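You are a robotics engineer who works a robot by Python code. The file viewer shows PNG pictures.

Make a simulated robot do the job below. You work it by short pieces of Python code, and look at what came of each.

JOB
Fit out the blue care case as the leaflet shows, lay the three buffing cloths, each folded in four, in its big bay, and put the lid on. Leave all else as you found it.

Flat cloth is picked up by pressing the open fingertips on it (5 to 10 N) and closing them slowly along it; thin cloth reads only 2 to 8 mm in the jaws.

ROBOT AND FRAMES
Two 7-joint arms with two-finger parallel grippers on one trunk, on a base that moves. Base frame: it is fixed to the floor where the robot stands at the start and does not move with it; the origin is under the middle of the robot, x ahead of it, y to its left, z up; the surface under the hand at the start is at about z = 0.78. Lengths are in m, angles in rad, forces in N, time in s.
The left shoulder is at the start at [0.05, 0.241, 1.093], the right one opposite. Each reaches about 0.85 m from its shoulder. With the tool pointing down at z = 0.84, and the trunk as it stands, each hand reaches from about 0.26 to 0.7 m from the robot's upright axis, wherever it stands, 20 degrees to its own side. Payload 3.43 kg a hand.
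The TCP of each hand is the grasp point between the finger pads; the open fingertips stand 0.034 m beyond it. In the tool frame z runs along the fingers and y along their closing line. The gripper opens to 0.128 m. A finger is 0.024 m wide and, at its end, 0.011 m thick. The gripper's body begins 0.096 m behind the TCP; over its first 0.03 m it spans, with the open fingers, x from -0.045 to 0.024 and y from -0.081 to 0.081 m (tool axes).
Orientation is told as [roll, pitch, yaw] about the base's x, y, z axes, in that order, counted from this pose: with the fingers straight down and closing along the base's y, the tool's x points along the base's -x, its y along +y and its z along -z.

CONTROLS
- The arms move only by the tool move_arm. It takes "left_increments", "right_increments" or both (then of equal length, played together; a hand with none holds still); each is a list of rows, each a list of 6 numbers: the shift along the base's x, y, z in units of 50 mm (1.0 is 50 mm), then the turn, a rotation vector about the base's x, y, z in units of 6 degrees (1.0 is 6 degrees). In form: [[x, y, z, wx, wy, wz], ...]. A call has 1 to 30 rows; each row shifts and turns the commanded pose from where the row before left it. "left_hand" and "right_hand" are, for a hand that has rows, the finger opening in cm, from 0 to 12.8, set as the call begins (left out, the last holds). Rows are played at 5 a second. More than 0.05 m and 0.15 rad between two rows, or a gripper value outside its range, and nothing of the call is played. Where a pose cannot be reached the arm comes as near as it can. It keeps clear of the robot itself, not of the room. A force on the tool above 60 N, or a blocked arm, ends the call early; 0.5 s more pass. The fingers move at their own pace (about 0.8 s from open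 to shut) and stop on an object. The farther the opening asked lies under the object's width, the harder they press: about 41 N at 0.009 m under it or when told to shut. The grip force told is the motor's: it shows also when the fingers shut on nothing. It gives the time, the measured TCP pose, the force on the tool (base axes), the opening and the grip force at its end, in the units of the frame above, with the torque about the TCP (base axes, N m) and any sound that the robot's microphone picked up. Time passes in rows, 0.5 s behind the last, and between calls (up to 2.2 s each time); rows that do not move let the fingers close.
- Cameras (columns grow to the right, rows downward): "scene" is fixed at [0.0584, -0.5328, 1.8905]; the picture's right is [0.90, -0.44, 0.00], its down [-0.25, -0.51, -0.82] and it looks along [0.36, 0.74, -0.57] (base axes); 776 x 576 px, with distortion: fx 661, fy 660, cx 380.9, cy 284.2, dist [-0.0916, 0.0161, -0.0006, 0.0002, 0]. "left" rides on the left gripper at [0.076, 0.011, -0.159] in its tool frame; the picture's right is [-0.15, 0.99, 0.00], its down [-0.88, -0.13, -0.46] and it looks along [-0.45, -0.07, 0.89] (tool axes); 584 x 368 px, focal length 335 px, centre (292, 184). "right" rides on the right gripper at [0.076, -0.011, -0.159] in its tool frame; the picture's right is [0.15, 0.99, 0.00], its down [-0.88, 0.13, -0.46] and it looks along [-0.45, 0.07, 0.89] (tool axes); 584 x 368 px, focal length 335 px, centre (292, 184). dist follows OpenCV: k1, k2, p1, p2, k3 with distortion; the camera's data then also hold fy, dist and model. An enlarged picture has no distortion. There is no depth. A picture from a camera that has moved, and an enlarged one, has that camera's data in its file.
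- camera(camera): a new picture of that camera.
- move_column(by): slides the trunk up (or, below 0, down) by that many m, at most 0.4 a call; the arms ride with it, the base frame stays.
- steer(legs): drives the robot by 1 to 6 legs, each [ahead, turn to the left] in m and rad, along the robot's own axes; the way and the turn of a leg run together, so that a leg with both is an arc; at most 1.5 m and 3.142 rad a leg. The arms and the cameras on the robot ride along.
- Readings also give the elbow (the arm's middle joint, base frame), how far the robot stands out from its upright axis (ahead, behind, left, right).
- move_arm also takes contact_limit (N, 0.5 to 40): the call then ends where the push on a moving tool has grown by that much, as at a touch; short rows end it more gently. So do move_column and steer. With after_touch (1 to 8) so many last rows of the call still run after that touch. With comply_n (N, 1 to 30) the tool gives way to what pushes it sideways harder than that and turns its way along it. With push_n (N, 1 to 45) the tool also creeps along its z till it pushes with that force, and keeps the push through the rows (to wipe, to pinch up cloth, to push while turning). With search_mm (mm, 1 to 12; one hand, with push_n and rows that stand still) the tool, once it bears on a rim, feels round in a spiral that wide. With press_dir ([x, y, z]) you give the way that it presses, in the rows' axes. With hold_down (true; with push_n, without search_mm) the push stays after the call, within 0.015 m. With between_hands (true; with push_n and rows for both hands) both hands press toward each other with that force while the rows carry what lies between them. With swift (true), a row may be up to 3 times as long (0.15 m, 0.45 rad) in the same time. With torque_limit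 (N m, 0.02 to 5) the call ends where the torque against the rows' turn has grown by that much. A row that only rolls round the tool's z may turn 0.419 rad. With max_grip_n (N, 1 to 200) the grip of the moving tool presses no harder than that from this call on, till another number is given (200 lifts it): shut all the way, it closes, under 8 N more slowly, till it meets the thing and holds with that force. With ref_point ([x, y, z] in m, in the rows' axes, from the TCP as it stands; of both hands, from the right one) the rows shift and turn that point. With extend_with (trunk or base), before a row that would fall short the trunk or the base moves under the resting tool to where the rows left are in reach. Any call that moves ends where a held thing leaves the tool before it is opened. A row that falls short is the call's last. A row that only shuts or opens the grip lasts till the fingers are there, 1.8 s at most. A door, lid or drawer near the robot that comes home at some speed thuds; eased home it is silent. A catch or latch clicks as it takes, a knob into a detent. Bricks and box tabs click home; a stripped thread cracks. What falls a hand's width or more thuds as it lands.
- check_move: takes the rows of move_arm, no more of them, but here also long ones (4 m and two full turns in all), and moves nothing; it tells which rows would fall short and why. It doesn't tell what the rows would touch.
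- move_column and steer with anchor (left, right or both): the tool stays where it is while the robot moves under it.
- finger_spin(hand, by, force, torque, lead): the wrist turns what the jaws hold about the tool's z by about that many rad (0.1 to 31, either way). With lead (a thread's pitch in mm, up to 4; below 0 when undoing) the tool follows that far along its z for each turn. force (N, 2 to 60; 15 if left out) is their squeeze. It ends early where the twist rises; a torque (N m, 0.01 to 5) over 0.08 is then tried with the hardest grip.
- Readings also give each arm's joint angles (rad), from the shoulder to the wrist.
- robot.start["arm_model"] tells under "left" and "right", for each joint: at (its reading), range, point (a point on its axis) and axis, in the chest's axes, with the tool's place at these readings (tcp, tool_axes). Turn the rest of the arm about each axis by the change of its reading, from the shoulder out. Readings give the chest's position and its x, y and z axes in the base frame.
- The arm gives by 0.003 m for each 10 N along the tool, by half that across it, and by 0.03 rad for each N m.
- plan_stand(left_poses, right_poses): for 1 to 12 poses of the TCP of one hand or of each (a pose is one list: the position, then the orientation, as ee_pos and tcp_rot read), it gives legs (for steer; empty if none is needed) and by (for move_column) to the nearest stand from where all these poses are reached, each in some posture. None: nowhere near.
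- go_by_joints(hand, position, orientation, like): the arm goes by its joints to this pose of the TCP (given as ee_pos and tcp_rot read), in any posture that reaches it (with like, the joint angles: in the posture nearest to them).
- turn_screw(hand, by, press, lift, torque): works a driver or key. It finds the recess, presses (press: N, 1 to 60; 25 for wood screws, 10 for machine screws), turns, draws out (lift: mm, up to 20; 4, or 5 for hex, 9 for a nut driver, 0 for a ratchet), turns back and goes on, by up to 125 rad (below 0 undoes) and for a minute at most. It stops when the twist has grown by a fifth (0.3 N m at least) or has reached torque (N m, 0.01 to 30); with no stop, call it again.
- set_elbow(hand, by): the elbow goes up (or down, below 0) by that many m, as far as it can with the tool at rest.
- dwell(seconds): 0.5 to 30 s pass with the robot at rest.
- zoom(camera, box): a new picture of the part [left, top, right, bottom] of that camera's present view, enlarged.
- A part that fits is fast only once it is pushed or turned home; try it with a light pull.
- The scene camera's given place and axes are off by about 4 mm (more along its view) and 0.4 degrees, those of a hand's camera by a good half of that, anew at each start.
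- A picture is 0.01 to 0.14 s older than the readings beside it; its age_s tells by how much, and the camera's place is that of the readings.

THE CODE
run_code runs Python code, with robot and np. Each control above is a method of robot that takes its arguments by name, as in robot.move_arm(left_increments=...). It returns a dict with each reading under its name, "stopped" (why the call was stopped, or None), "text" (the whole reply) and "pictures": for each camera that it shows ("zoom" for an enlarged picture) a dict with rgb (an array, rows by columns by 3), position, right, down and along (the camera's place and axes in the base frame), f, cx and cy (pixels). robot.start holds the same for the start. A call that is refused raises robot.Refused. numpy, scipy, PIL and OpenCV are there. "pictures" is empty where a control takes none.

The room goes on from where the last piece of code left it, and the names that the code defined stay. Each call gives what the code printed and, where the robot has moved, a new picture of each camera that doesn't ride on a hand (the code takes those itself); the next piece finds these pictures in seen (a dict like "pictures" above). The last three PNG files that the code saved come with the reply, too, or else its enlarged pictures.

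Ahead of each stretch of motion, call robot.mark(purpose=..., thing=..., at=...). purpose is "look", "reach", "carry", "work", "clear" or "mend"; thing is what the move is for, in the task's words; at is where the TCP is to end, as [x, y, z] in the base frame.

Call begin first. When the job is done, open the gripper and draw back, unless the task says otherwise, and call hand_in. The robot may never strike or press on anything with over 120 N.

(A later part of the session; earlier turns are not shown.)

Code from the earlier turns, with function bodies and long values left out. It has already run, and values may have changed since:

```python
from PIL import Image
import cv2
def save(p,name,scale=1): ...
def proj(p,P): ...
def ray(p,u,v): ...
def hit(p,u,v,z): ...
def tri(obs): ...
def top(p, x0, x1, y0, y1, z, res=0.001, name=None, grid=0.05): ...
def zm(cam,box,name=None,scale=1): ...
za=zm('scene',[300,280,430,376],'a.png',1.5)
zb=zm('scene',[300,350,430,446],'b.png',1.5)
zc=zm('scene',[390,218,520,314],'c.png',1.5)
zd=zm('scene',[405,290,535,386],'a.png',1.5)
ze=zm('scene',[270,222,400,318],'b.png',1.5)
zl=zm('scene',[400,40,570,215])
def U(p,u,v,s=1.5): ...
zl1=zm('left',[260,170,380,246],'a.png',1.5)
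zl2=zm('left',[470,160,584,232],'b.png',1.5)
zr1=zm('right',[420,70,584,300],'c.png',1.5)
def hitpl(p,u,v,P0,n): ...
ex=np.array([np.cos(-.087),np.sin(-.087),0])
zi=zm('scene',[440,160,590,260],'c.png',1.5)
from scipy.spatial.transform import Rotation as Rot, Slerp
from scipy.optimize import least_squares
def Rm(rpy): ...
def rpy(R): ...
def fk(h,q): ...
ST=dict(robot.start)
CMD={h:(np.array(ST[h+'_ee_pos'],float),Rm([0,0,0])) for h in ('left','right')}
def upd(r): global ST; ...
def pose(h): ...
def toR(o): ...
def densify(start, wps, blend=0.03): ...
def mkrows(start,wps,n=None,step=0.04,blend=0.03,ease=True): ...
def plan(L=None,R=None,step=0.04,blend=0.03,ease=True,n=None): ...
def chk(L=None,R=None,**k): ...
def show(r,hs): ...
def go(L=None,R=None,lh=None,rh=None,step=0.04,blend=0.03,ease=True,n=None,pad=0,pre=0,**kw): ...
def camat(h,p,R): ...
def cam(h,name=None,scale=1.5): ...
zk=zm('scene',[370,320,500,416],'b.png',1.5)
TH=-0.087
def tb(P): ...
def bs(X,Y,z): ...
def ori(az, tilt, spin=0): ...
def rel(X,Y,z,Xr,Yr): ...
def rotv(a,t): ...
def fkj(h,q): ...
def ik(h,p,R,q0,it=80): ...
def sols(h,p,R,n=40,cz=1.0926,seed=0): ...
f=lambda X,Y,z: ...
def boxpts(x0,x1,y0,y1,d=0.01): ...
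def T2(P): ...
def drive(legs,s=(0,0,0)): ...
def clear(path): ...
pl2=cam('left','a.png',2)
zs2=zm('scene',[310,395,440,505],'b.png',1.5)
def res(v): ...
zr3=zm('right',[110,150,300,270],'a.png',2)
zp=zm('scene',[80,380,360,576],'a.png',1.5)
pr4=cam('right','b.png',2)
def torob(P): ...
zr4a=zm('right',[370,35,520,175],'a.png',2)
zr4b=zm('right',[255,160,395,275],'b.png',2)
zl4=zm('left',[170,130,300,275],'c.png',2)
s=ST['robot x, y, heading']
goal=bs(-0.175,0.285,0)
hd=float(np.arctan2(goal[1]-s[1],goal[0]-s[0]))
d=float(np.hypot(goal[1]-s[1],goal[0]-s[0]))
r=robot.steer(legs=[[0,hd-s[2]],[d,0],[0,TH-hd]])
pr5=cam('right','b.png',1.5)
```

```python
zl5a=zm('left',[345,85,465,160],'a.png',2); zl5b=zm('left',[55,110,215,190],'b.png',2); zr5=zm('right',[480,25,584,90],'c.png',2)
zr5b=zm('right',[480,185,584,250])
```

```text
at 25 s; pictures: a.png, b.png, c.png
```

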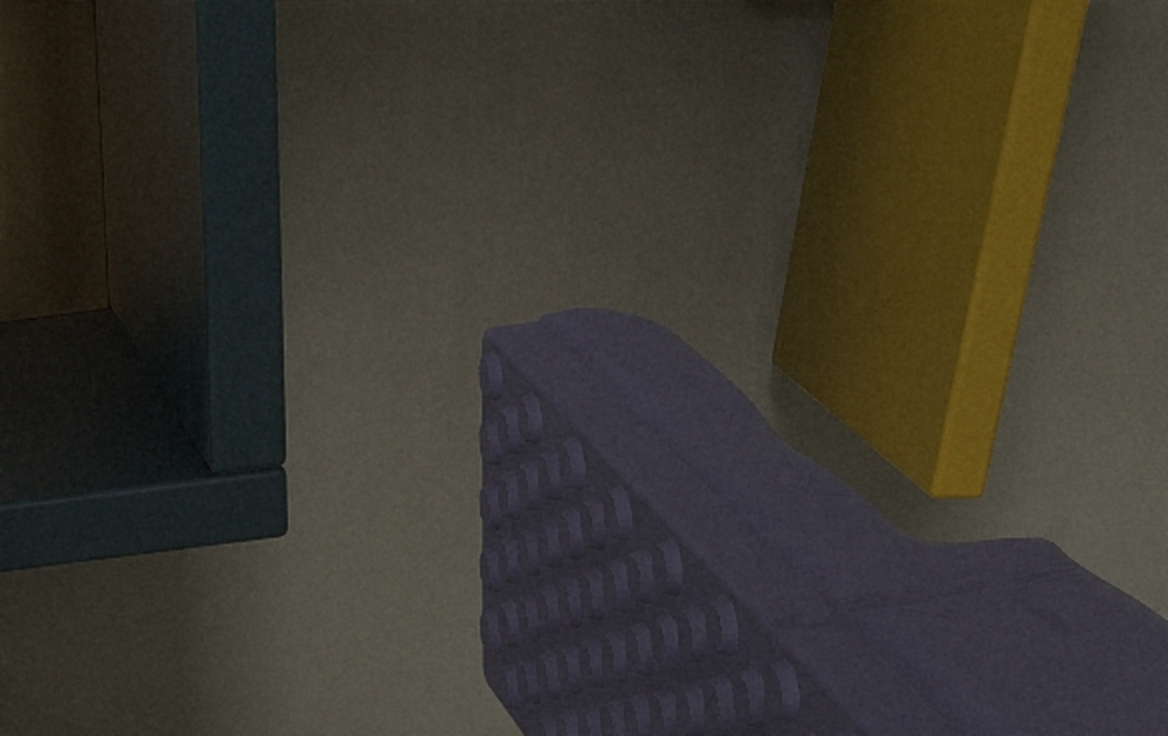

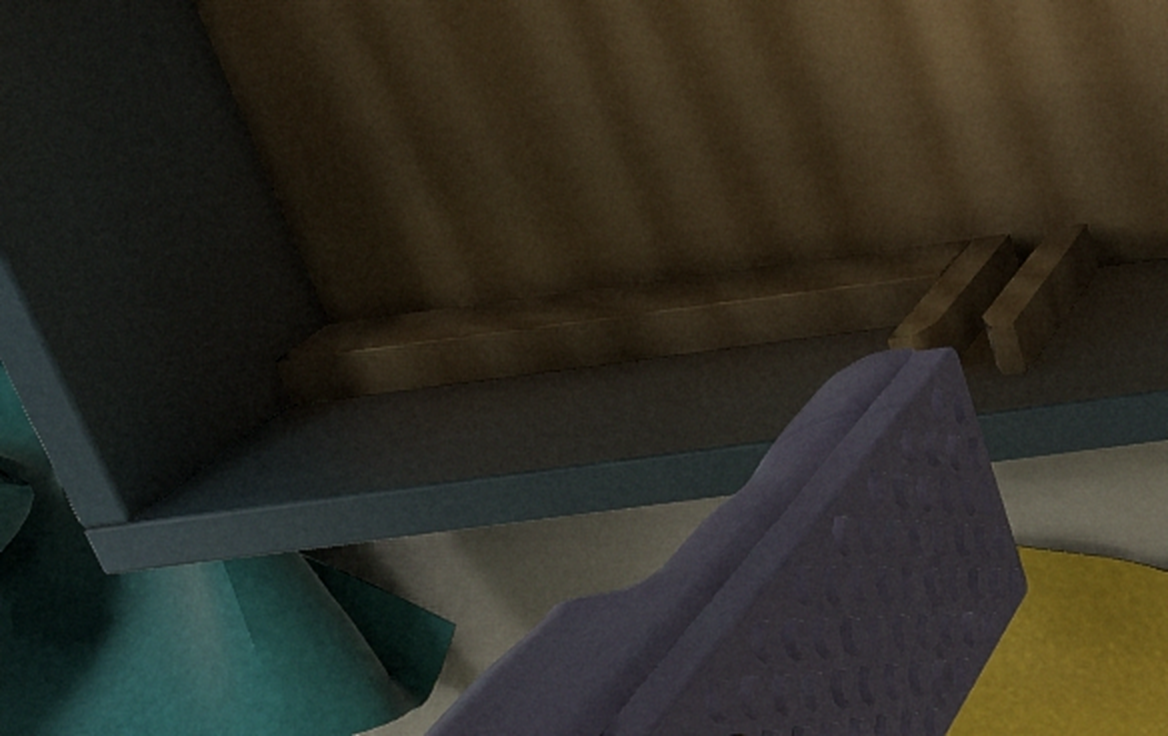

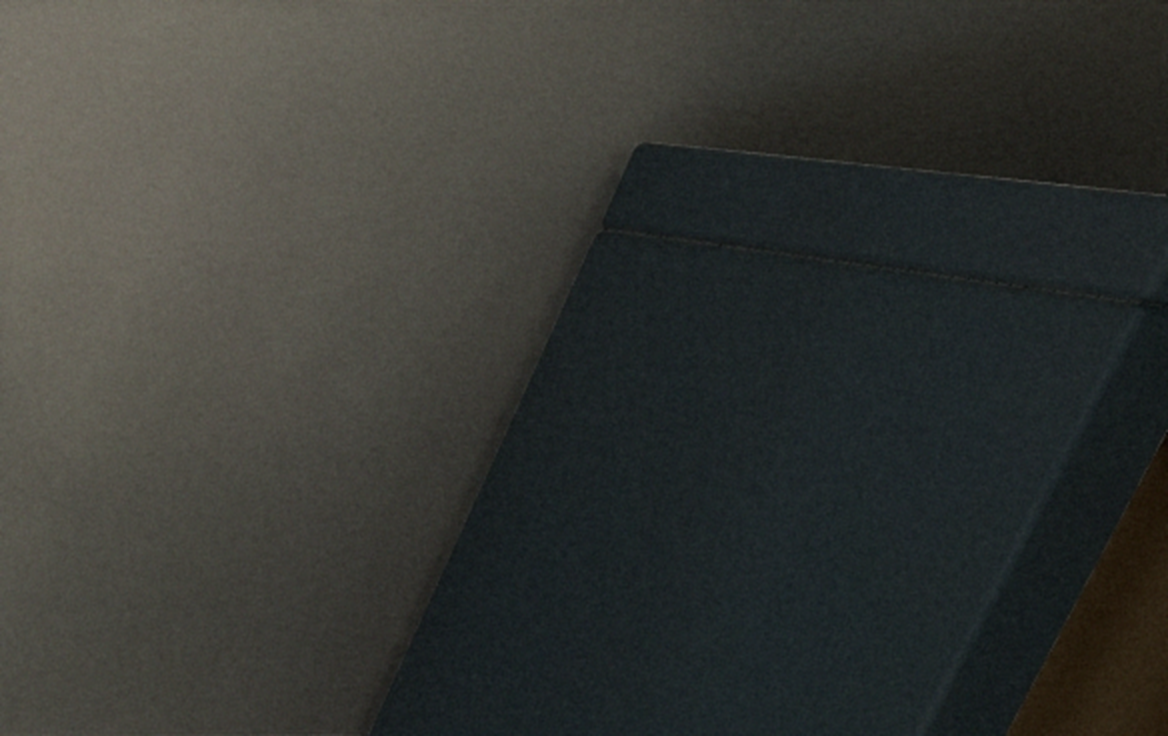

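```python
CAL={k:np.zeros(6) for k in ('scene','left','right')}
def corr(p,c,extra=None):
    C=np.array([p['right'],p['down'],p['along']]).T; C=Rot.from_matrix(C).as_matrix()
    if extra is not None: c=c+extra
    C2=C@Rot.from_rotvec(c[3:]).as_matrix(); q=dict(p); q['position']=p['position']+C@c[:3]; q['right'],q['down'],q['along']=C2.T; return q
OBS=[]
def ob(name,camn,pid,o,sig=0.0004): OBS.append((name,camn,pid,o[0],o[1],o[2],sig))
ob('NRb','scene',0,U(zb,496,756));ob('NRt','scene',0,U(zb,488,561));ob('NLb','scene',0,U(za,107,578));ob('NLt','scene',0,U(za,92,393));ob('FLt','scene',0,U(za,794,225));ob('FRt','scene',0,U(zk,662,599))
ob('NRb','left',0,U(zl1,186,216));ob('NRt','left',0,U(zl1,178,428));ob('NLb','left',0,U(zl2,486,213));ob('NLt','left',0,U(zl2,777,427))
ob('NRb','right',0,U(zr1,862,190),0.001)
ob('NRb','left',2,U(pl2,996,255,2),0.001);ob('NRt','left',2,U(pl2,1063,295,2),0.0015)
ob('NLt','right',3,U(zr3,994,308,2))
ob('NRb','right',4,U(zr4a,395,89,2));ob('NRt','right',4,U(zr4a,519,130,2));ob('FRt','right',4,U(zr4b,250,269,2));ob('FRb','right',4,U(zr4b,266,106,2),0.0008)
ob('NLb','left',4,U(zl4,453,114,2))
ob('FLt','left',5,U(zl5a,288,535,2));ob('FRt','left',5,U(zl5b,107,574,2));ob('NRb','right',5,U(zr5,639,142,2))
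# divider: D(near/far)(r=right face,l=left face)(t/b)
ob('Dnrt','scene',0,U(za,97,213));ob('Dnrb','scene',0,U(za,107,347));ob('Dfrt','scene',0,U(za,733,119))
ob('Dnrt','right',3,U(zr3,828,673,2));ob('Dnrb','right',3,U(zr3,853,529,2));ob('Dnlt','right',3,U(zr3,825,691,2))
ob('Dnrt','left',4,U(zl4,741,479,2));ob('Dnlt','left',4,U(zl4,758,488,2));ob('Dnrb','left',4,U(zl4,753,374,2))
ob('Dfrt','left',5,U(zl5a,930,497,2));ob('Dflt','left',5,U(zl5a,982,496,2));ob('Dfrb','left',5,U(zl5a,773,363,2))
ob('flFL','scene',0,U(za,776,414));ob('flFL','left',5,U(zl5a,109,307,2))
ob('teal','scene',0,U(zb,888,554),0.001);ob('teal','right',4,U(pr4,681,251,2),0.001);ob('teal','right',5,U(pr5,764,207),0.001);ob('teal','right',0,U(zr1,782,390),0.001)
ob('yc','scene',0,U(zk,622,540));ob('yc','right',4,U(zr4b,447,453,2))
# fingertips
FT=[('left',zl5a,485,332,2,(1,1),5),('left',zl5a,484,675,2,(-1,1),5),('left',zl5b,951,349,2,(1,-1),5),('left',zl5b,1026,592,2,(-1,-1),5),
    ('right',zr4a,331,619,2,(1,1),4),('right',zr4b,975,165,2,(-1,1),4),('right',pr4,370,243,2,(1,-1),4),('right',pr4,370,317,2,(-1,-1),4)]
TOOL={('left',5):pose('left'),('right',4):(np.array([0.5694,0.3207,1.0196]),Rm([0.002,0,0.541])),('left',2):(np.array([0.3702,0.1501,1.0199]),Rm([0.002,0.002,0.002]))}
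FS=[(zs2,357,370,1.5,(1,1)),(zs2,446,337,1.5,(-1,1))]
def Rz(a): return Rot.from_euler('z',a).as_matrix()
def solve(verbose=True):
    free=sorted({o[0] for o in OBS if o[0] not in ('NRb','NRt','NLb','NLt','FLt','FRt','FRb','FLb') and o[0][0]!='D'})
    pids=sorted({(o[1],o[2]) for o in OBS if o[1]!='scene'})
    x0=np.r_[np.zeros(18),[0.57,0.55,-0.09,0.216,0.335,0.781,0.85],[0.61,0.81,-0.2,0.2,0.005,0.785,0.84],[0.012,0.064,0.034],np.zeros(6*len(pids)),np.concatenate([hit(*[o for o in OBS if o[0]==n][0][3:6],0.8) for n in free])]
    def pts(x):
        P={}; cx,cy,a,W,L,z0,z1=x[18:25]
        for n in ('NR','NL','FL','FR'):
            for t,z in (('b',z0),('t',z1)): P[n+t]=np.array([cx,cy,z])+Rz(a)@[W/2*(1 if n[0]=='F' else -1),L/2*(1 if n[1]=='L' else -1),0]
        cx,cy,a,W,L,z0,z1=x[25:32]
        for n in ('nr','nl','fl','fr'):
            for t,z in (('b',z0),('t',z1)): P['D'+n+t]=np.array([cx,cy,z])+Rz(a)@[W/2*(1 if n[0]=='f' else -1),L/2*(1 if n[1]=='l' else -1),0]
        k=35+6*len(pids)
        for i,n in enumerate(free): P[n]=x[k+3*i:k+3*i+3]
        return P
    def res(x,det=False):
        P=pts(x); c={'scene':x[0:6],'left':x[6:12],'right':x[12:18]}; out=[]; D=[]
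        def e(p,X,u,v): return (proj(p,X)[0]-[u,v])/p['f']*((X-p['position'])@p['along'])
        for n,cn,pid,p,u,v,sg in OBS:
            ex_=None if cn=='scene' else x[35+6*pids.index((cn,pid)):][:6]
            d=e(corr(p,c[cn],ex_),P[n],u,v); out+=list(d/sg); D.append((n,cn,pid,(d*1000).round(1)))
        a,b,cc=x[32:35]
        for cn,p,u,v,s,sg,pid in FT:
            tp,tR=TOOL[(cn,pid)]; d=e(corr(p,c[cn]),tp+tR@[a*sg[0],b*sg[1],cc],*U(p,u,v,s)[1:]); out+=list(d/0.0005); D.append(('tip',cn,sg,(d*1000).round(1)))
        for p,u,v,s,sg in FS:
            tp,tR=TOOL[('left',2)]; d=e(corr(p,c['scene']),tp+tR@[a*sg[0],b*sg[1],cc],*U(p,u,v,s)[1:]); out+=list(d/0.001); D.append(('tipS',sg,(d*1000).round(1)))
        out+=list(x[0:3]/[.004,.004,.008])+list(x[3:6]/0.007)+list(x[6:9]/0.0025)+list(x[9:12]/0.004)+list(x[12:15]/0.0025)+list(x[15:18]/0.004)
        out+=list((x[32:35]-[0.012,0.064,0.034])/0.0007)
        for i in range(len(pids)): out+=list(x[35+6*i:38+6*i]/0.0006)+list(x[38+6*i:41+6*i]/0.0015)
        return D if det else np.array(out)
    s=least_squares(res,x0,loss='soft_l1',f_scale=2); x=s.x
    CAL.update(scene=x[0:6],left=x[6:12],right=x[12:18])
    if verbose:
        print('cost',s.cost,CAL); print('case',x[18:25],'\ndiv',x[25:32],'tip',x[32:35])
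        for d in res(x,True):
            if np.abs(d[-1]).max()>0.7: print(d)
        print({n:pts(x)[n] for n in free})
        print('sd',np.sqrt(np.diag(np.linalg.pinv(s.jac.T@s.jac)))[18:32])
    return x,pts(x)
xs,PT=solve()
```

```text
cost 11.425884080740182 {'scene': array([ 0.0004, -0.0005, -0.0019, -0.0021,  0.0047,  0.0065]), 'left': array([ 0.0005,  0.0012, -0.0015, -0.0005,  0.0022, -0.0028]), 'right': array([ 0.0006, -0.0022,  0.0006,  0.0001,  0.0035, -0.0039])}
case [ 0.5769  0.5533 -0.0866  0.2153  0.3345  0.781   0.8497] 
div [ 0.6196  0.8071 -0.217   0.1972  0.0052  0.7855  0.8362] tip [0.0117 0.0644 0.034 ]
('NRt', 'left', 2, array([ 2. , -0.1]))
('FRb', 'right', 4, array([ 0.2, -0.8]))
{'flFL': array([0.6897, 0.7035, 0.7867]), 'teal': array([0.5602, 0.3858, 0.8126]), 'yc': array([0.7129, 0.4634, 0.7798])}
sd [0.0006 0.0006 0.0014 0.0005 0.0006 0.0014 0.0013 0.0009 0.0009 0.0031
 0.0005 0.0003 0.0016 0.0015]
at 25 s; pictures: none, as the robot has not moved
```

```python
CC=np.array([xs[18],xs[19],0]); CA=xs[20]
def cs(P): return Rz(-CA)@(np.asarray(P)-CC)
def cb(u,v,z): return CC+Rz(CA)@np.array([u,v,z])
def H(cn,p,u,v,s,z): return hit(corr(p,CAL[cn]),(u+0.5)/s-0.5,(v+0.5)/s-0.5,z)
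def TR(*obs): return tri([(corr(p,CAL[cn]),(u+0.5)/s-0.5,(v+0.5)/s-0.5) for cn,p,u,v,s in obs])
print('far ribs floor',[cs(H('left',zl5b,*uv,2,0.787)) for uv in [(975,240),(1009,234),(1052,230),(1085,224)]])
print('far ribs floor S',[cs(H('scene',zk,*uv,1.5,0.787)) for uv in [(384,461),(397,480),(403,492)]])
print('far left rib top', cs(TR(('left',zl5b,1008,322,2),('scene',zk,378,319,1.5),('right',zr4b,815,609,2))[0]))
print('far right rib top', cs(TR(('left',zl5b,893,342,2),('scene',zk,409,363,1.5),('right',zr4b,753,572,2))[0]))
print('near ribs top',[cs(H('right',zr4a,*uv,2,0.832)) for uv in [(763,614),(771,622),(802,596),(807,664),(815,670),(841,647)]])
print('ledge', cs(TR(('left',zl5b,940,275,2),('scene',zk,407,449,1.5),('right',zr4b,727,465,2))[0]))
print('inner corners',cs(H('left',zl5b,130,520,2,0.85)),cs(H('left',zl5a,212,471,2,0.85)),cs(H('right',zr4a,505,195,2,0.85)))
zpl=0.787
PLc=[H('scene',zc,*uv,1.5,zpl) for uv in [(217,163),(492,106),(453,437)]]; print('plate',PLc,np.linalg.norm(PLc[0]-PLc[1]),np.linalg.norm(PLc[0]-PLc[2]),np.arctan2(*(PLc[0]-PLc[2])[[1,0]])-np.pi/2)
print('plate bottom', H('scene',zc,453,448,1.5,0.78))
for n,uv in dict(brown=(402,185),blue=(407,285),green=(473,359),red=(550,253),black=(616,326),knob=(512,304)).items(): print(n,H('scene',zc,*uv,1.5,zpl))
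def pot(cn,p,s,topc,botfront,wpx):
    # top centre pixel, lowest pixel of the base, width of the top in px
    q=corr(p,CAL[cn]); b=H(cn,p,*botfront,s,0.78); r=wpx/s/q['f']*((b-q['position'])@q['along']-0.02)/2
    d=(b-q['position'])[:2]; d/=np.linalg.norm(d); c=b[:2]+d*r
    t=hitpl(q,(topc[0]+.5)/s-.5,(topc[1]+.5)/s-.5,[*c,0],[*d,0]); return np.r_[c,t[2],2*r],t
print('red',pot('scene',ze,1.5,(172,391),(183,534),82))
print('green',pot('scene',zc,1.5,(91,542),(91,687),85))
print('black',pot('scene',zc,1.5,(772,375),(762,515),82))
print('blue',pot('scene',zd,1.5,(601,114),(590,265),90))
print('brown',pot('scene',zd,1.5,(202,200),(199,357),153))
print('lid',[H('scene',ze,*uv,1.5,0.792) for uv in [(289,331),(480,670)]],[H('scene',zc,*uv,1.5,0.792) for uv in [(102,179),(355,486)]],H('scene',ze,851,388,1.5,0.792))
```

```text
far ribs floor [array([ 0.0922, -0.0453,  0.787 ]), array([ 0.0919, -0.0394,  0.787 ]), array([ 0.0922, -0.032 ,  0.787 ]), array([ 0.092 , -0.0263,  0.787 ])]
far ribs floor S [array([ 0.0923, -0.0318,  0.787 ]), array([ 0.0925, -0.0401,  0.787 ]), array([ 0.0921, -0.0451,  0.787 ])]
far left rib top [ 0.0916 -0.0266  0.8347]
far right rib top [ 0.0929 -0.0444  0.8348]
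near ribs top [array([-0.0921, -0.0433,  0.832 ]), array([-0.0923, -0.0405,  0.832 ]), array([-0.1   , -0.0411,  0.832 ]), array([-0.0926, -0.0265,  0.832 ]), array([-0.0931, -0.0241,  0.832 ]), array([-0.0997, -0.0249,  0.832 ])]
ledge [ 0.0922 -0.0464  0.8039]
inner corners [ 0.0995 -0.1595  0.85  ] [0.0995 0.1597 0.85  ] [-0.0996 -0.1597  0.85  ]
plate [array([0.9851, 1.0852, 0.787 ]), array([1.0966, 1.0754, 0.787 ]), array([0.9686, 0.8887, 0.787 ])] 0.1119378032196289 0.19714174557070288 -0.083907653630793
plate bottom [0.9709 0.8918 0.78  ]
brown [1.0377 1.041  0.787 ]
blue [1.0044 0.9806 0.787 ]
green [1.0002 0.9281 0.787 ]
red [1.0611 0.9763 0.787 ]
black [1.0561 0.924  0.787 ]
knob [1.031  0.9529 0.787 ]
red (array([0.5383, 1.0423, 0.8279, 0.0269]), array([0.5393, 1.042 , 0.8279]))
green (array([0.8011, 0.8357, 0.8274, 0.0272]), array([0.8004, 0.8361, 0.8274]))
black (array([1.0508, 0.8208, 0.8272, 0.0273]), array([1.0499, 0.8214, 0.8272]))
blue (array([0.9213, 0.6434, 0.8276, 0.0274]), array([0.9204, 0.6441, 0.8276]))
brown (array([0.7953, 0.6667, 0.822 , 0.0456]), array([0.7941, 0.6675, 0.822 ]))
lid [array([0.6047, 1.1128, 0.792 ]), array([0.5873, 0.8982, 0.792 ])] [array([0.9381, 1.0867, 0.792 ]), array([0.9198, 0.8713, 0.792 ])] [0.7627 0.9929 0.792 ]
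at 25 s; pictures: none, as the robot has not moved
```

```python
DV=np.array([xs[25],xs[26],0]); DA=xs[27]
robot.mark(purpose='reach',thing='divider',at=[float(DV[0]),float(DV[1]),0.851])
r=go(L=[(DV+[0,-0.03,0.97],ori(DA,0)),(DV+[0,0,0.93],None),(DV+[0,0,0.89],None)],lh=3.5)
pl6=cam('left','a.png',2)
def draw(cn,p,pts,name,s=2,lines=False):
    im=np.array(Image.fromarray(p['rgb']).resize((int(p['rgb'].shape[1]*s),int(p['rgb'].shape[0]*s)),Image.LANCZOS))
    uv=(proj(corr(p,CAL[cn]),np.array(pts))+0.5)*s-0.5
    for u,v in uv:
        if abs(u)<1e4 and abs(v)<1e4: cv2.drawMarker(im,(int(round(u)),int(round(v))),(255,0,255),cv2.MARKER_CROSS,9,1)
    Image.fromarray(im).save(name); return uv
draw('left',pl6,[PT[k] for k in PT if k[0]=='D']+[PT['FLt']],'a.png');
```

```text
t=26.7 stop=None
 l p=[0.6193, 0.807, 0.8892] o=[-0.002, -0.002, -0.215] F=[-0.7, 1.4, -2.2] T=[-0.26, -0.27, 0.28] w=0.0353 g=0.1 el=[0.435, 1.044, 1.097] q=[1.61, 1.36, -1.49, 2.26, 1.65, -1.66, 0.76] 
  chest [0.2591, 0.5156, 1.0926] ["left joints allow a turn about the tool's z of: [3.665, -2.094]", 'stops so far: 1']
at 27 s; pictures: scene, a.png
```

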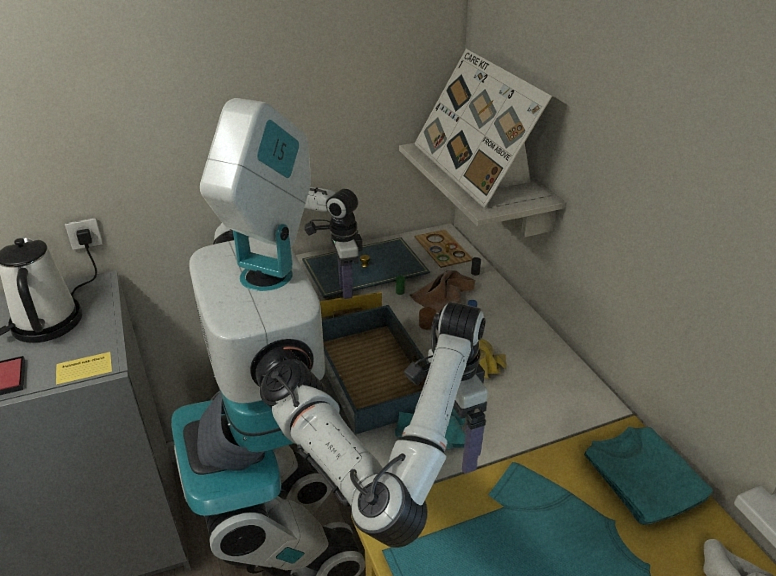

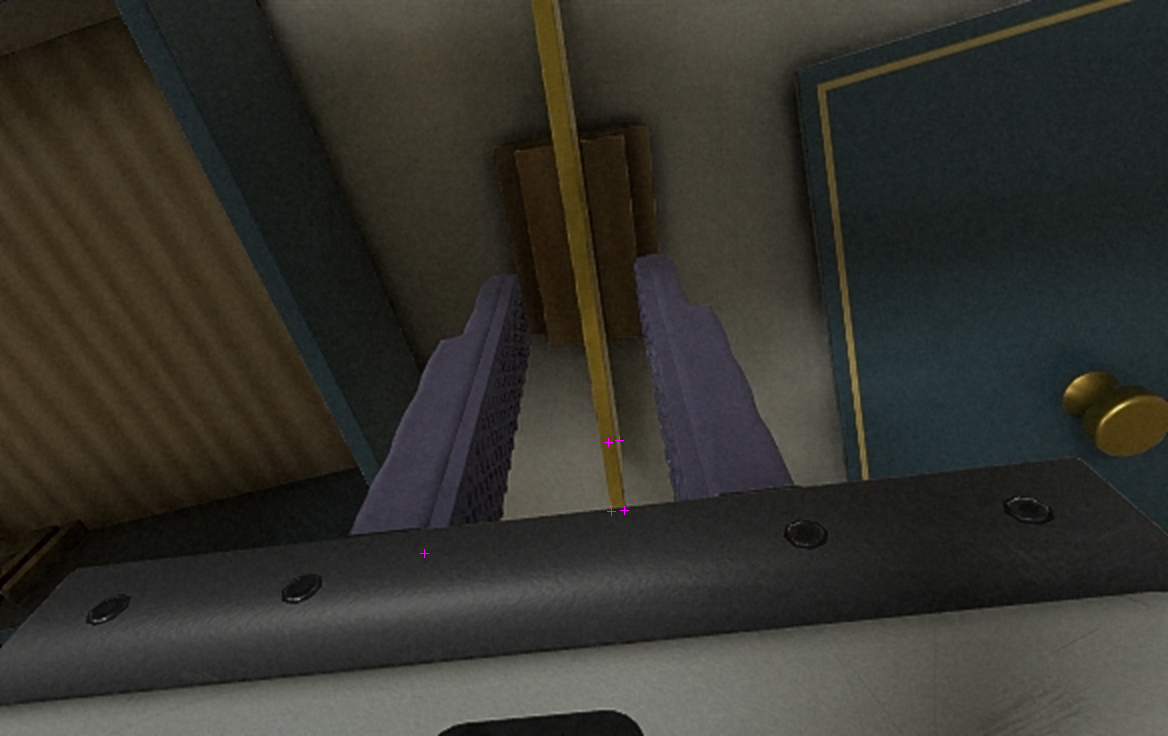

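```python
print('block top',TR(('left',pl6,515,152,2),('right',zr3,596,461,2),('left',zl4,585,531,2))[0], TR(('left',pl6,515,152,2),('right',zr3,596,461,2)))
zl6a=zm('left',[510,170,584,240]); zl6b=zm('left',[380,10,480,80])
print('div line',[Rz(-DA)@(H('left',pl6,*uv,2,0.836)-DV) for uv in [(531,0),(552,0),(565,190),(582,190)]])
def grip(h,w,**kw):
    r=robot.move_arm(**{h+'_increments':[[0]*6],h+'_hand':w},**kw); upd(r); show(r,[h]); return r
r=go(L=[(DV+[0,0,0.851],None)],step=0.025)
r=grip('left',0)
```

```text
block top [0.5772 0.7976 0.8002] (array([0.5769, 0.7967, 0.7991]), [array([-0.1, -0.5]), array([-0.7, -0.1])])
div line [array([-0.0845, -0.0027,  0.836 ]), array([-0.0837,  0.0031,  0.836 ]), array([-0.0311, -0.0014,  0.836 ]), array([-0.0303,  0.0039,  0.836 ])]
t=27.7 stop=None
 l p=[0.6196, 0.807, 0.8511] o=[0.0, -0.002, -0.215] F=[1.1, 2.7, -2.3] T=[-0.43, 0.23, 0.25] w=0.0353 g=0.0 el=[0.434, 1.044, 1.089] q=[1.52, 1.37, -1.54, 2.26, 1.55, -1.56, 0.76] 
  chest [0.2591, 0.5156, 1.0926] ["left joints allow a turn about the tool's z of: [3.665, -2.094]", 'stops so far: 1']
t=28.4 stop=None
 l p=[0.6196, 0.807, 0.851] o=[0.0, -0.004, -0.215] F=[1.2, 2.5, -2.0] T=[-0.4, 0.18, 0.23] w=0.0048 g=40.6 el=[0.434, 1.044, 1.089] q=[1.52, 1.37, -1.54, 2.26, 1.55, -1.56, 0.76] 
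  chest [0.2591, 0.5156, 1.0926] ["left joints allow a turn about the tool's z of: [3.665, -2.094]", 'stops so far: 1']
at 28 s; pictures: scene, 079_zoom.png, 080_zoom.png
```

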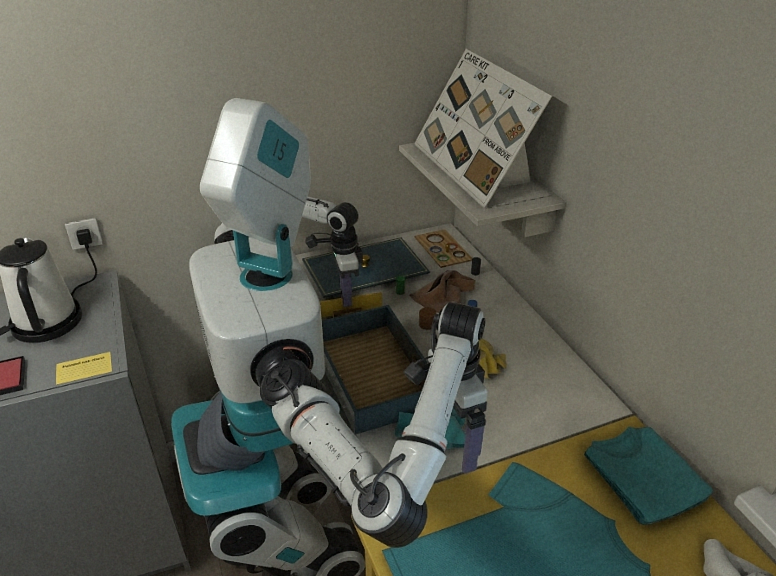

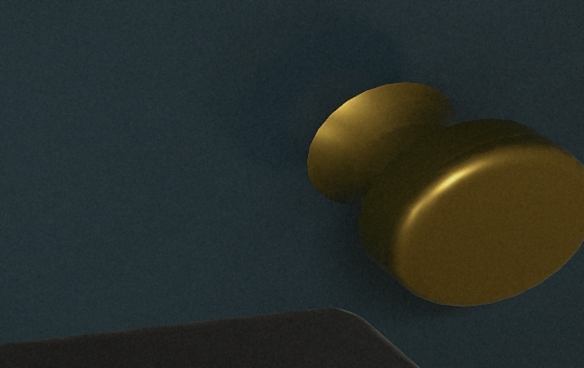

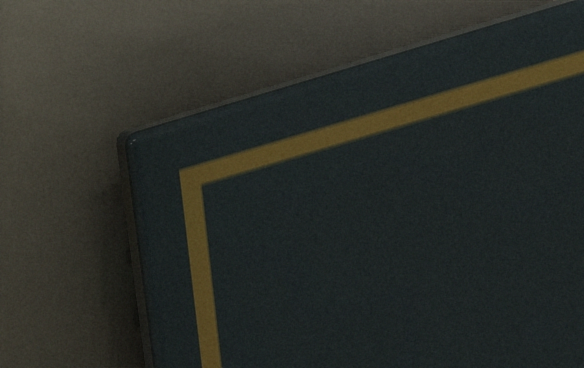

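```python
SV=-0.0357
W=[(DV+[0,0,0.95],None),(cb(0,SV,0.95),ori(CA,0)),(cb(0,SV,0.921),None)]
print(chk(L=W))
robot.mark(purpose='carry',thing='divider',at=cb(0,SV,0.852).tolist())
r=go(L=W,step=0.035,blend=0.02)
def divpts(p,R):
    return [p+R@[sx*0.0986,sy*0.0026,z] for z in (0.851-0.8362,0.851-0.7855) for sx in (1,-1) for sy in (1,-1)]
pl7=cam('left'); draw('left',pl7,divpts(*pose('left'))+[cb(0.092,v,z) for v in (-0.0394,-0.032) for z in (0.787,0.83)],'a.png')
zs=zm('scene',[320,325,450,420]); draw('scene',zs,divpts(*pose('left')),'b.png',1.5);
zr=zm('right',[470,0,584,260]); draw('right',zr,divpts(*pose('left')),'c.png',2);
```

```text
every row is in reach
t=31.6 stop=None
 l p=[0.5741, 0.5174, 0.9211] o=[0.002, -0.005, -0.084] F=[0.3, 1.1, -2.0] T=[-0.24, 0.12, 0.2] w=0.0048 g=41.4 el=[0.627, 0.813, 1.154] q=[1.77, 0.34, -1.54, 2.07, 1.78, -1.57, 1.73] 
  chest [0.2591, 0.5156, 1.0932] ["left joints allow a turn about the tool's z of: [4.712, -2.094]", 'stops so far: 1']
at 32 s; pictures: scene, a.png, b.png, c.png
```

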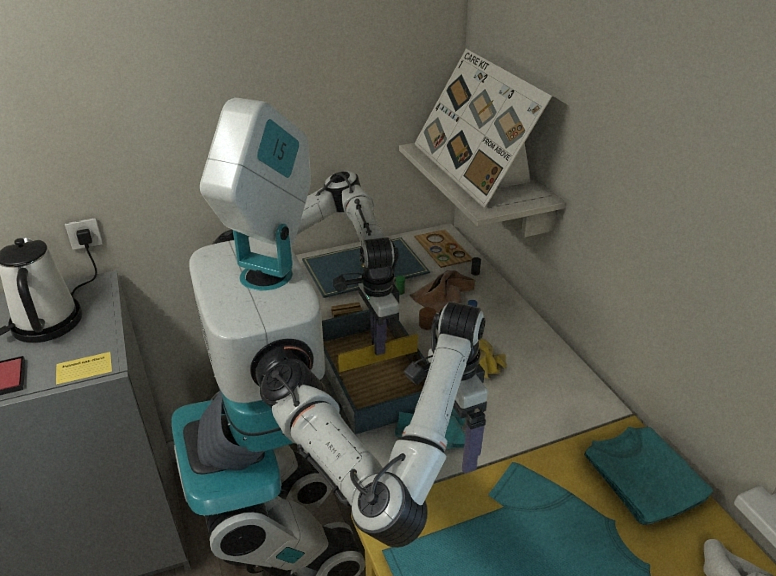

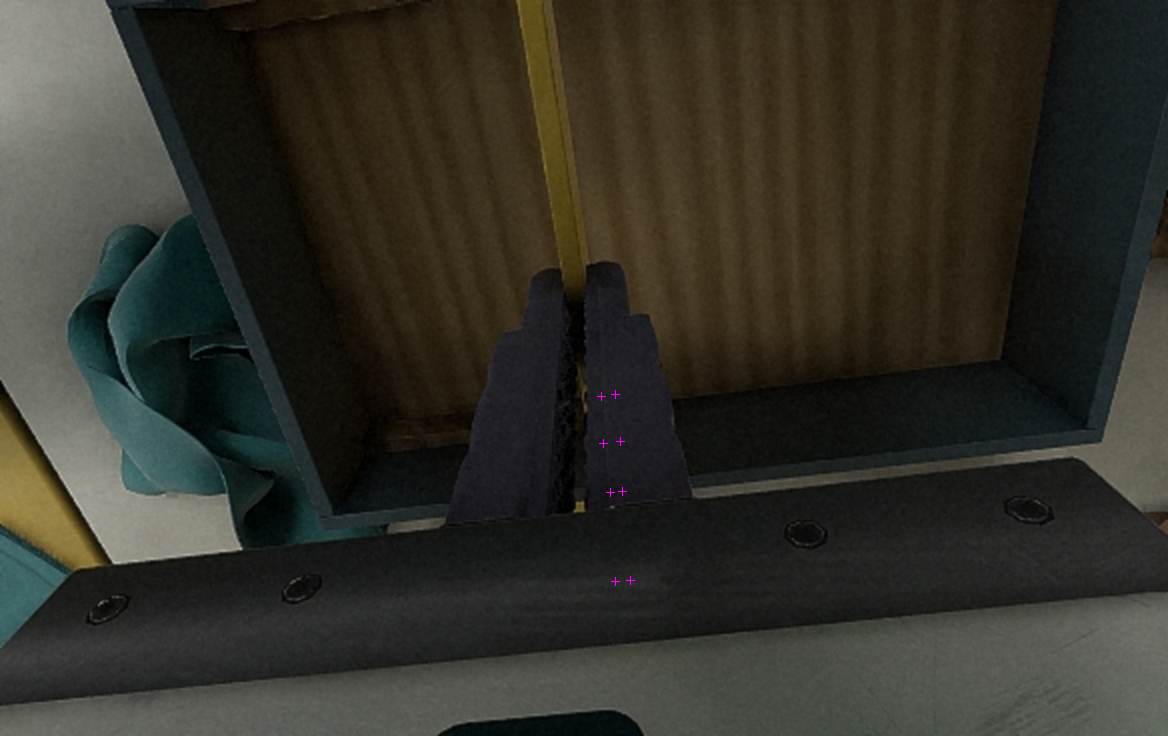

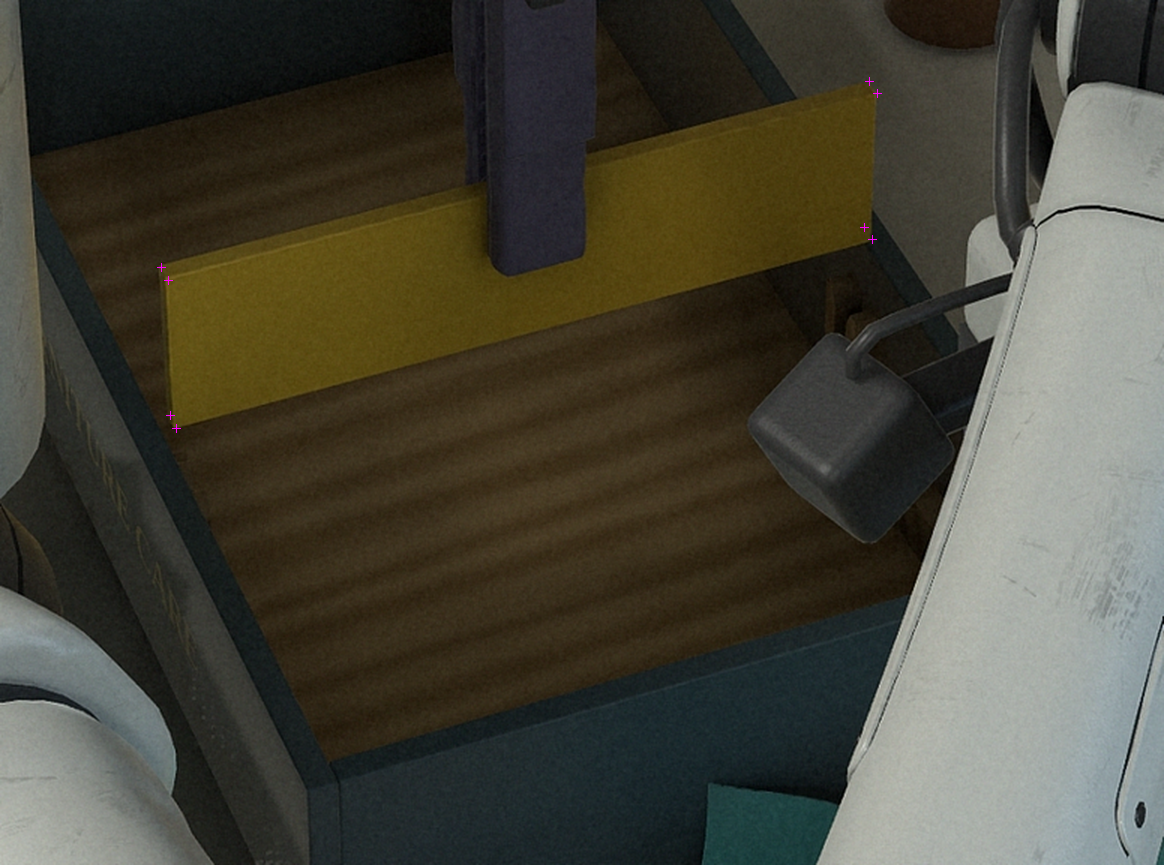

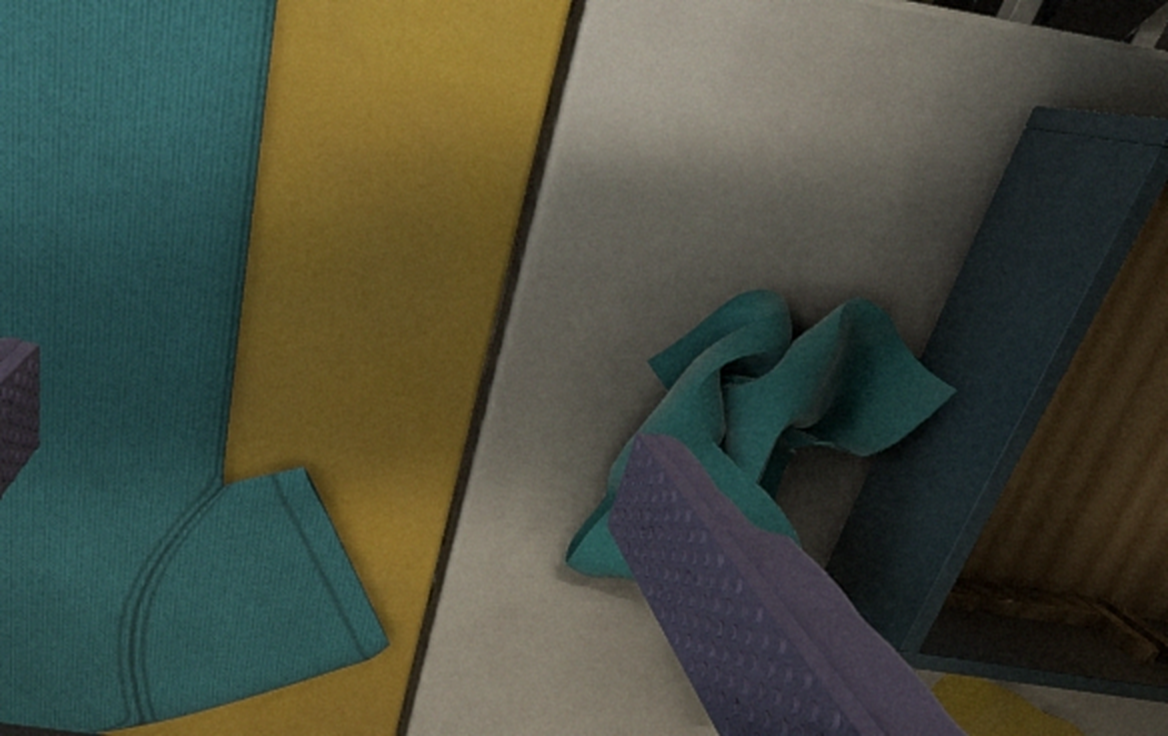

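```python
r=go(L=[(cb(0,SV,0.849),None)],step=0.008,contact_limit=8)
zs=zm('scene',[320,335,450,430]); draw('scene',zs,divpts(*pose('left')),'b.png',1.5);
```

```text
t=35.3 stop=stopped in row 11 (left hand): the force on the tool changed by as much as was asked; the commanded pose now lies on the row's line, as far along as the tool got
 l p=[0.5739, 0.5174, 0.853] o=[0.002, -0.004, -0.086] F=[-1.7, 1.3, -0.8] T=[-0.28, -0.2, 0.25] w=0.0048 g=40.8 el=[0.633, 0.811, 1.115] q=[1.65, 0.33, -1.66, 2.1, 1.6, -1.48, 1.75] 
  chest [0.2591, 0.5156, 1.0932] ["left joints allow a turn about the tool's z of: [4.712, -1.222]", 'stops so far: 1', "stopped in row 11 (left hand): the force on the tool changed by as much as was asked; the commanded pose now lies on the row's line, as far along as the tool got"]
at 35 s; pictures: scene, b.png
```

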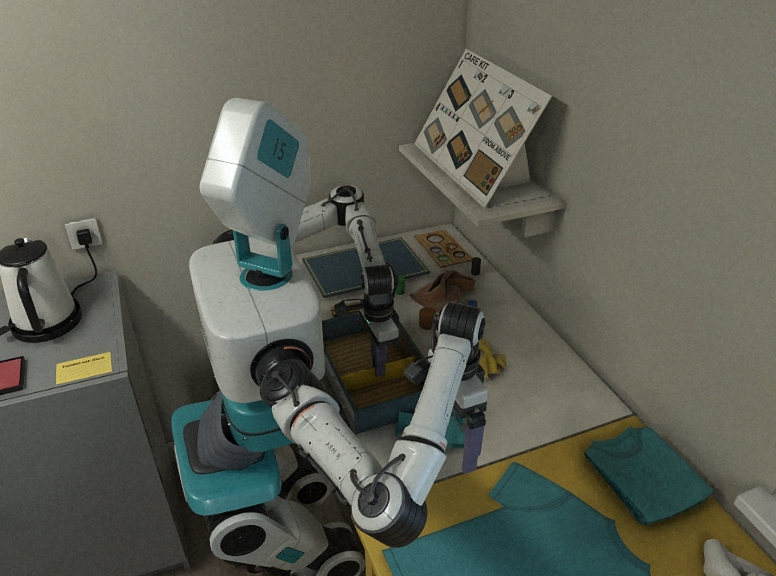

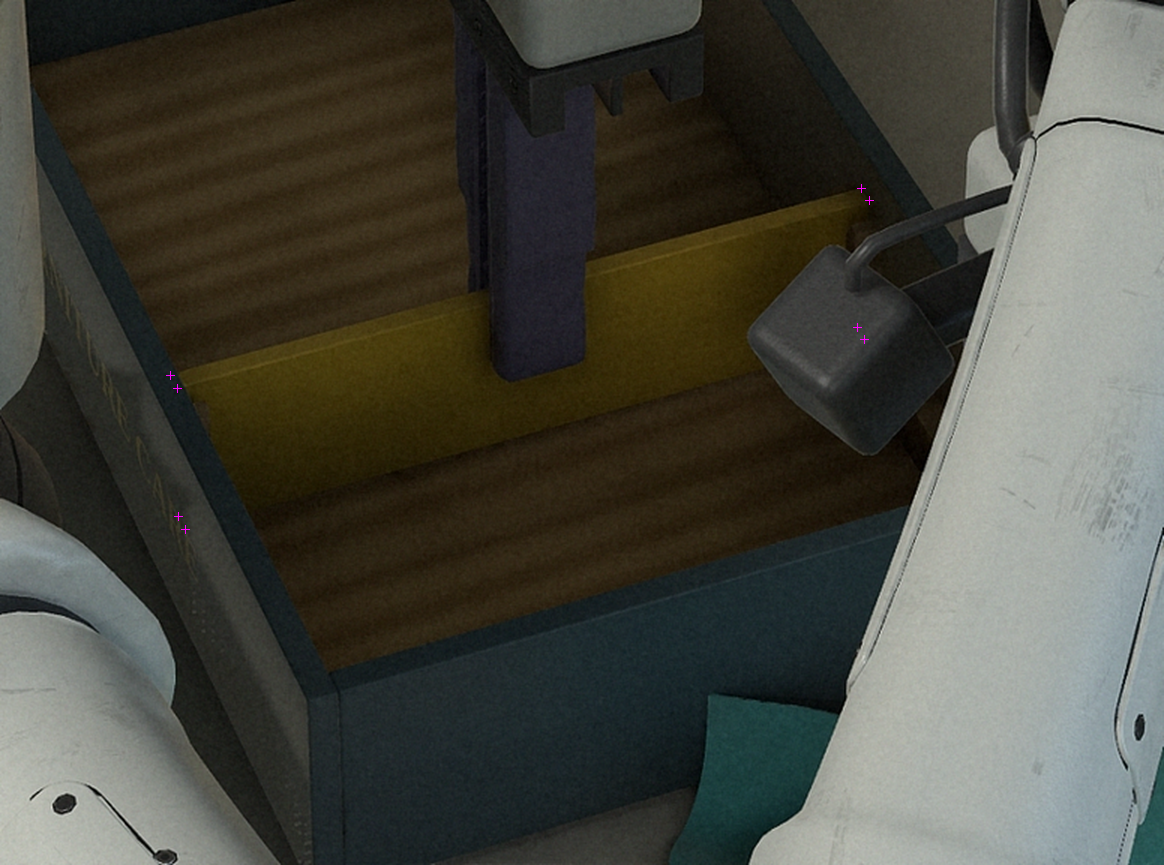

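```python
c=H('scene',zc,570,78,1.5,0.78); q=corr(zi,CAL['scene'])
b=hitpl(q,*U(zi,977,375)[1:],c,ex); print('corner',c,tb(c),'shelf top back',b,tb(b))
print('shelf',tb(H('scene',zi,291,515,1.5,b[2])),tb(H('scene',zl,106,353,1,b[2])),'under',tb(hitpl(q,*U(zi,971,420)[1:],c,ex)),'bracket',tb(hitpl(q,*U(zi,878,593)[1:],c,ex)))
bk=hitpl(q,*U(zi,878,593)[1:],c,ex); print(tb(H('scene',zi,651,644,1.5,bk[2])))
KN=np.array([1.031,0.9529,0])
qz=corr(zc,CAL['scene']); d=KN[:2]-qz['position'][:2]; d/=np.linalg.norm(d)
print('knob top',hitpl(qz,*U(zc,514,247)[1:],KN,[*d,0]),'head bottom',hitpl(qz,*U(zc,514,283)[1:],KN-[*(d*0.0065),0],[*d,0]))
az,tl_=0.28,0.66; Rg=ori(az,tl_); dz=Rg[:,2]; hz=np.array([np.cos(az),np.sin(az),0])
G=KN+[0,0,0.805]-0.0246*dz; print(G)
pre=G-0.06*hz+[0,0,0.025]
W=[(cb(0,SV,0.93),None),(G-0.27*hz+[0,-0.04,0.085],ori(0.2,0.6)),(G-0.14*hz+[0,0,0.04],Rg),(pre,Rg)]
print(chk(L=W+[(G,None)]))
Rp=ori(az-np.pi/2,tl_); Gp=cb(-0.029,-0.1025,0.828)-0.0246*Rp[:,2]
print(chk(L=W+[(G,None),(G-0.05*hz+[0,0,0.04],None),(G-0.25*hz+[0,-0.03,0.09],None),(Gp+[0,0,0.07],Rp),(Gp,None)]))
```

```text
corner [1.1404 1.0903 0.78  ] [0.6544 0.9317 0.78  ] shelf top back [1.0919 0.5343 1.1451] [0.6544 0.3736 1.1451]
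shelf [0.411  0.3744 1.1451] [0.4096 0.8395 1.1451] under [0.6544 0.3726 1.1296] bracket [0.6544 0.4036 1.0497]
[0.5673 0.4031 1.0497]
knob top [1.0305 0.9532 0.8106] head bottom [1.0276 0.9473 0.7998]
[1.0165 0.9487 0.8244]
every row is in reach
left hand would fall short: row 23, 24, 25, 26, 27, 28, 29, 30 (row 23: joint 4 at its end (1 is at the shoulder); short by 0.041 m and 0.14 rad; another posture of the arm reaches the last pose; with extend_with the robot looks for a place from which the rows are in reach)
at 35 s; pictures: scene
```

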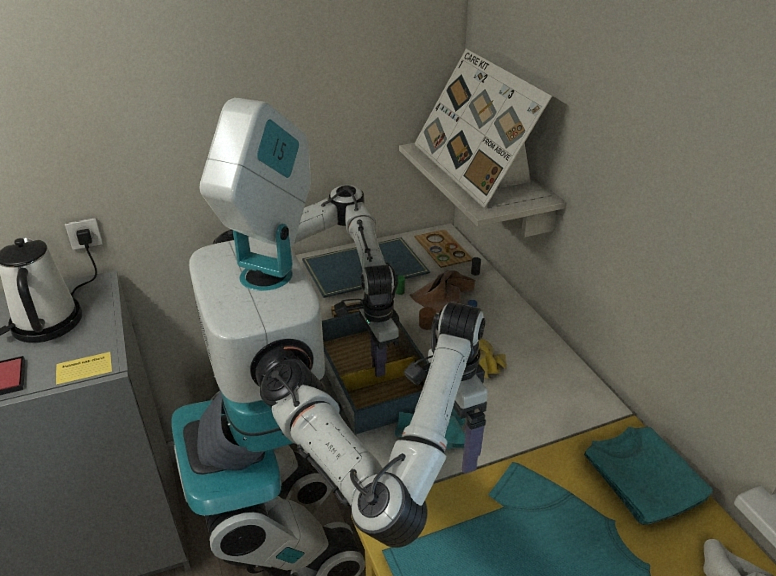

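```python
az,tl_=0.12,0.68; Rg=ori(az,tl_); dz=Rg[:,2]; hz=np.array([np.cos(az),np.sin(az),0])
G=KN+[0,0,0.805]-0.0246*dz; pre=G-0.06*hz+[0,0,0.025]
W=[(cb(0,SV,0.93),None),(G-0.27*hz+[0,-0.07,0.085],ori(0.1,0.6)),(G-0.14*hz+[0,0,0.04],Rg),(pre,Rg)]
Rp=ori(az-np.pi/2,tl_); Gp=cb(-0.029,-0.1025,0.828)-0.0246*Rp[:,2]
print(chk(L=W+[(G,None),(G-0.05*hz+[0,0,0.04],None),(G-0.2*hz+[0,-0.08,0.085],None),([0.72,0.6,0.92],ori(-0.9,tl_)),(Gp+[0,0,0.07],Rp),(Gp,None)]))
print('wrist dist',np.linalg.norm(G-0.236*dz-[0.328,0.752,1.093]),'wrist pre',tb(pre-0.236*dz),tb(G-0.14*hz+[0,0,0.04]-0.236*dz))
```

```text
every row is in reach
wrist dist 0.576273427726171 wrist pre [0.3383 0.7393 1.0326] [0.26   0.7228 1.0476]
at 35 s; pictures: scene
```

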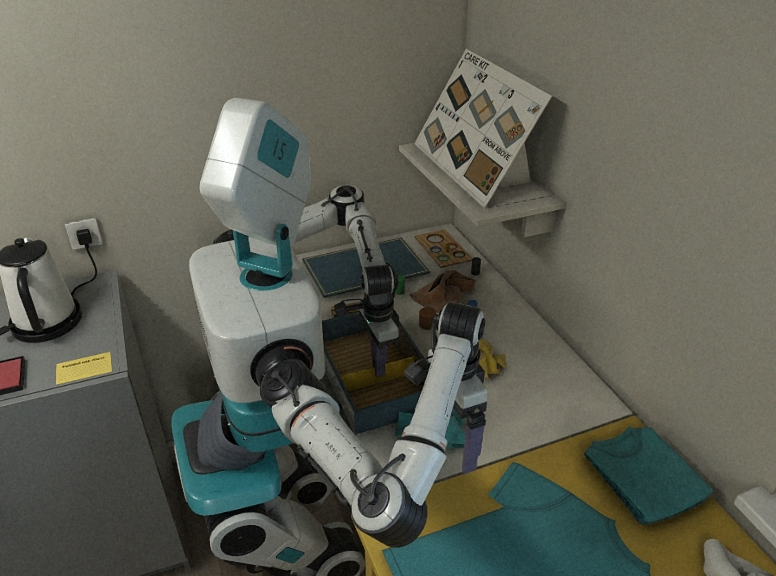

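```python
robot.mark(purpose='clear',thing='divider',at=cb(0,SV,0.93).tolist())
r=grip('left',4.0)
robot.mark(purpose='reach',thing='hole plate',at=G.tolist())
r=go(L=W)
pl8=cam('left','a.png',2)
```

```text
t=36.0 stop=None
 l p=[0.5739, 0.5175, 0.8529] o=[0.002, -0.004, -0.086] F=[-1.7, 1.6, -1.5] T=[-0.28, -0.22, 0.24] w=0.0398 g=0.1 el=[0.633, 0.811, 1.115] q=[1.65, 0.34, -1.66, 2.1, 1.6, -1.48, 1.75] 
  chest [0.2591, 0.5156, 1.0932] ["left joints allow a turn about the tool's z of: [4.712, -1.222]", 'stops so far: 1']
t=40.3 stop=None
 l p=[0.9564, 0.9452, 0.8496] o=[0.0, -0.675, 0.115] F=[-1.6, 3.3, 1.6] T=[-0.43, -0.12, -0.38] w=0.0398 g=0.1 el=[0.522, 0.995, 1.086] q=[1.55, 1.04, -1.73, 1.26, 1.26, -0.79, 0.59] 
  chest [0.259, 0.5156, 1.0931] ["left joints allow a turn about the tool's z of: [3.665, -2.443]", 'stops so far: 1']
at 40 s; pictures: scene, a.png
```

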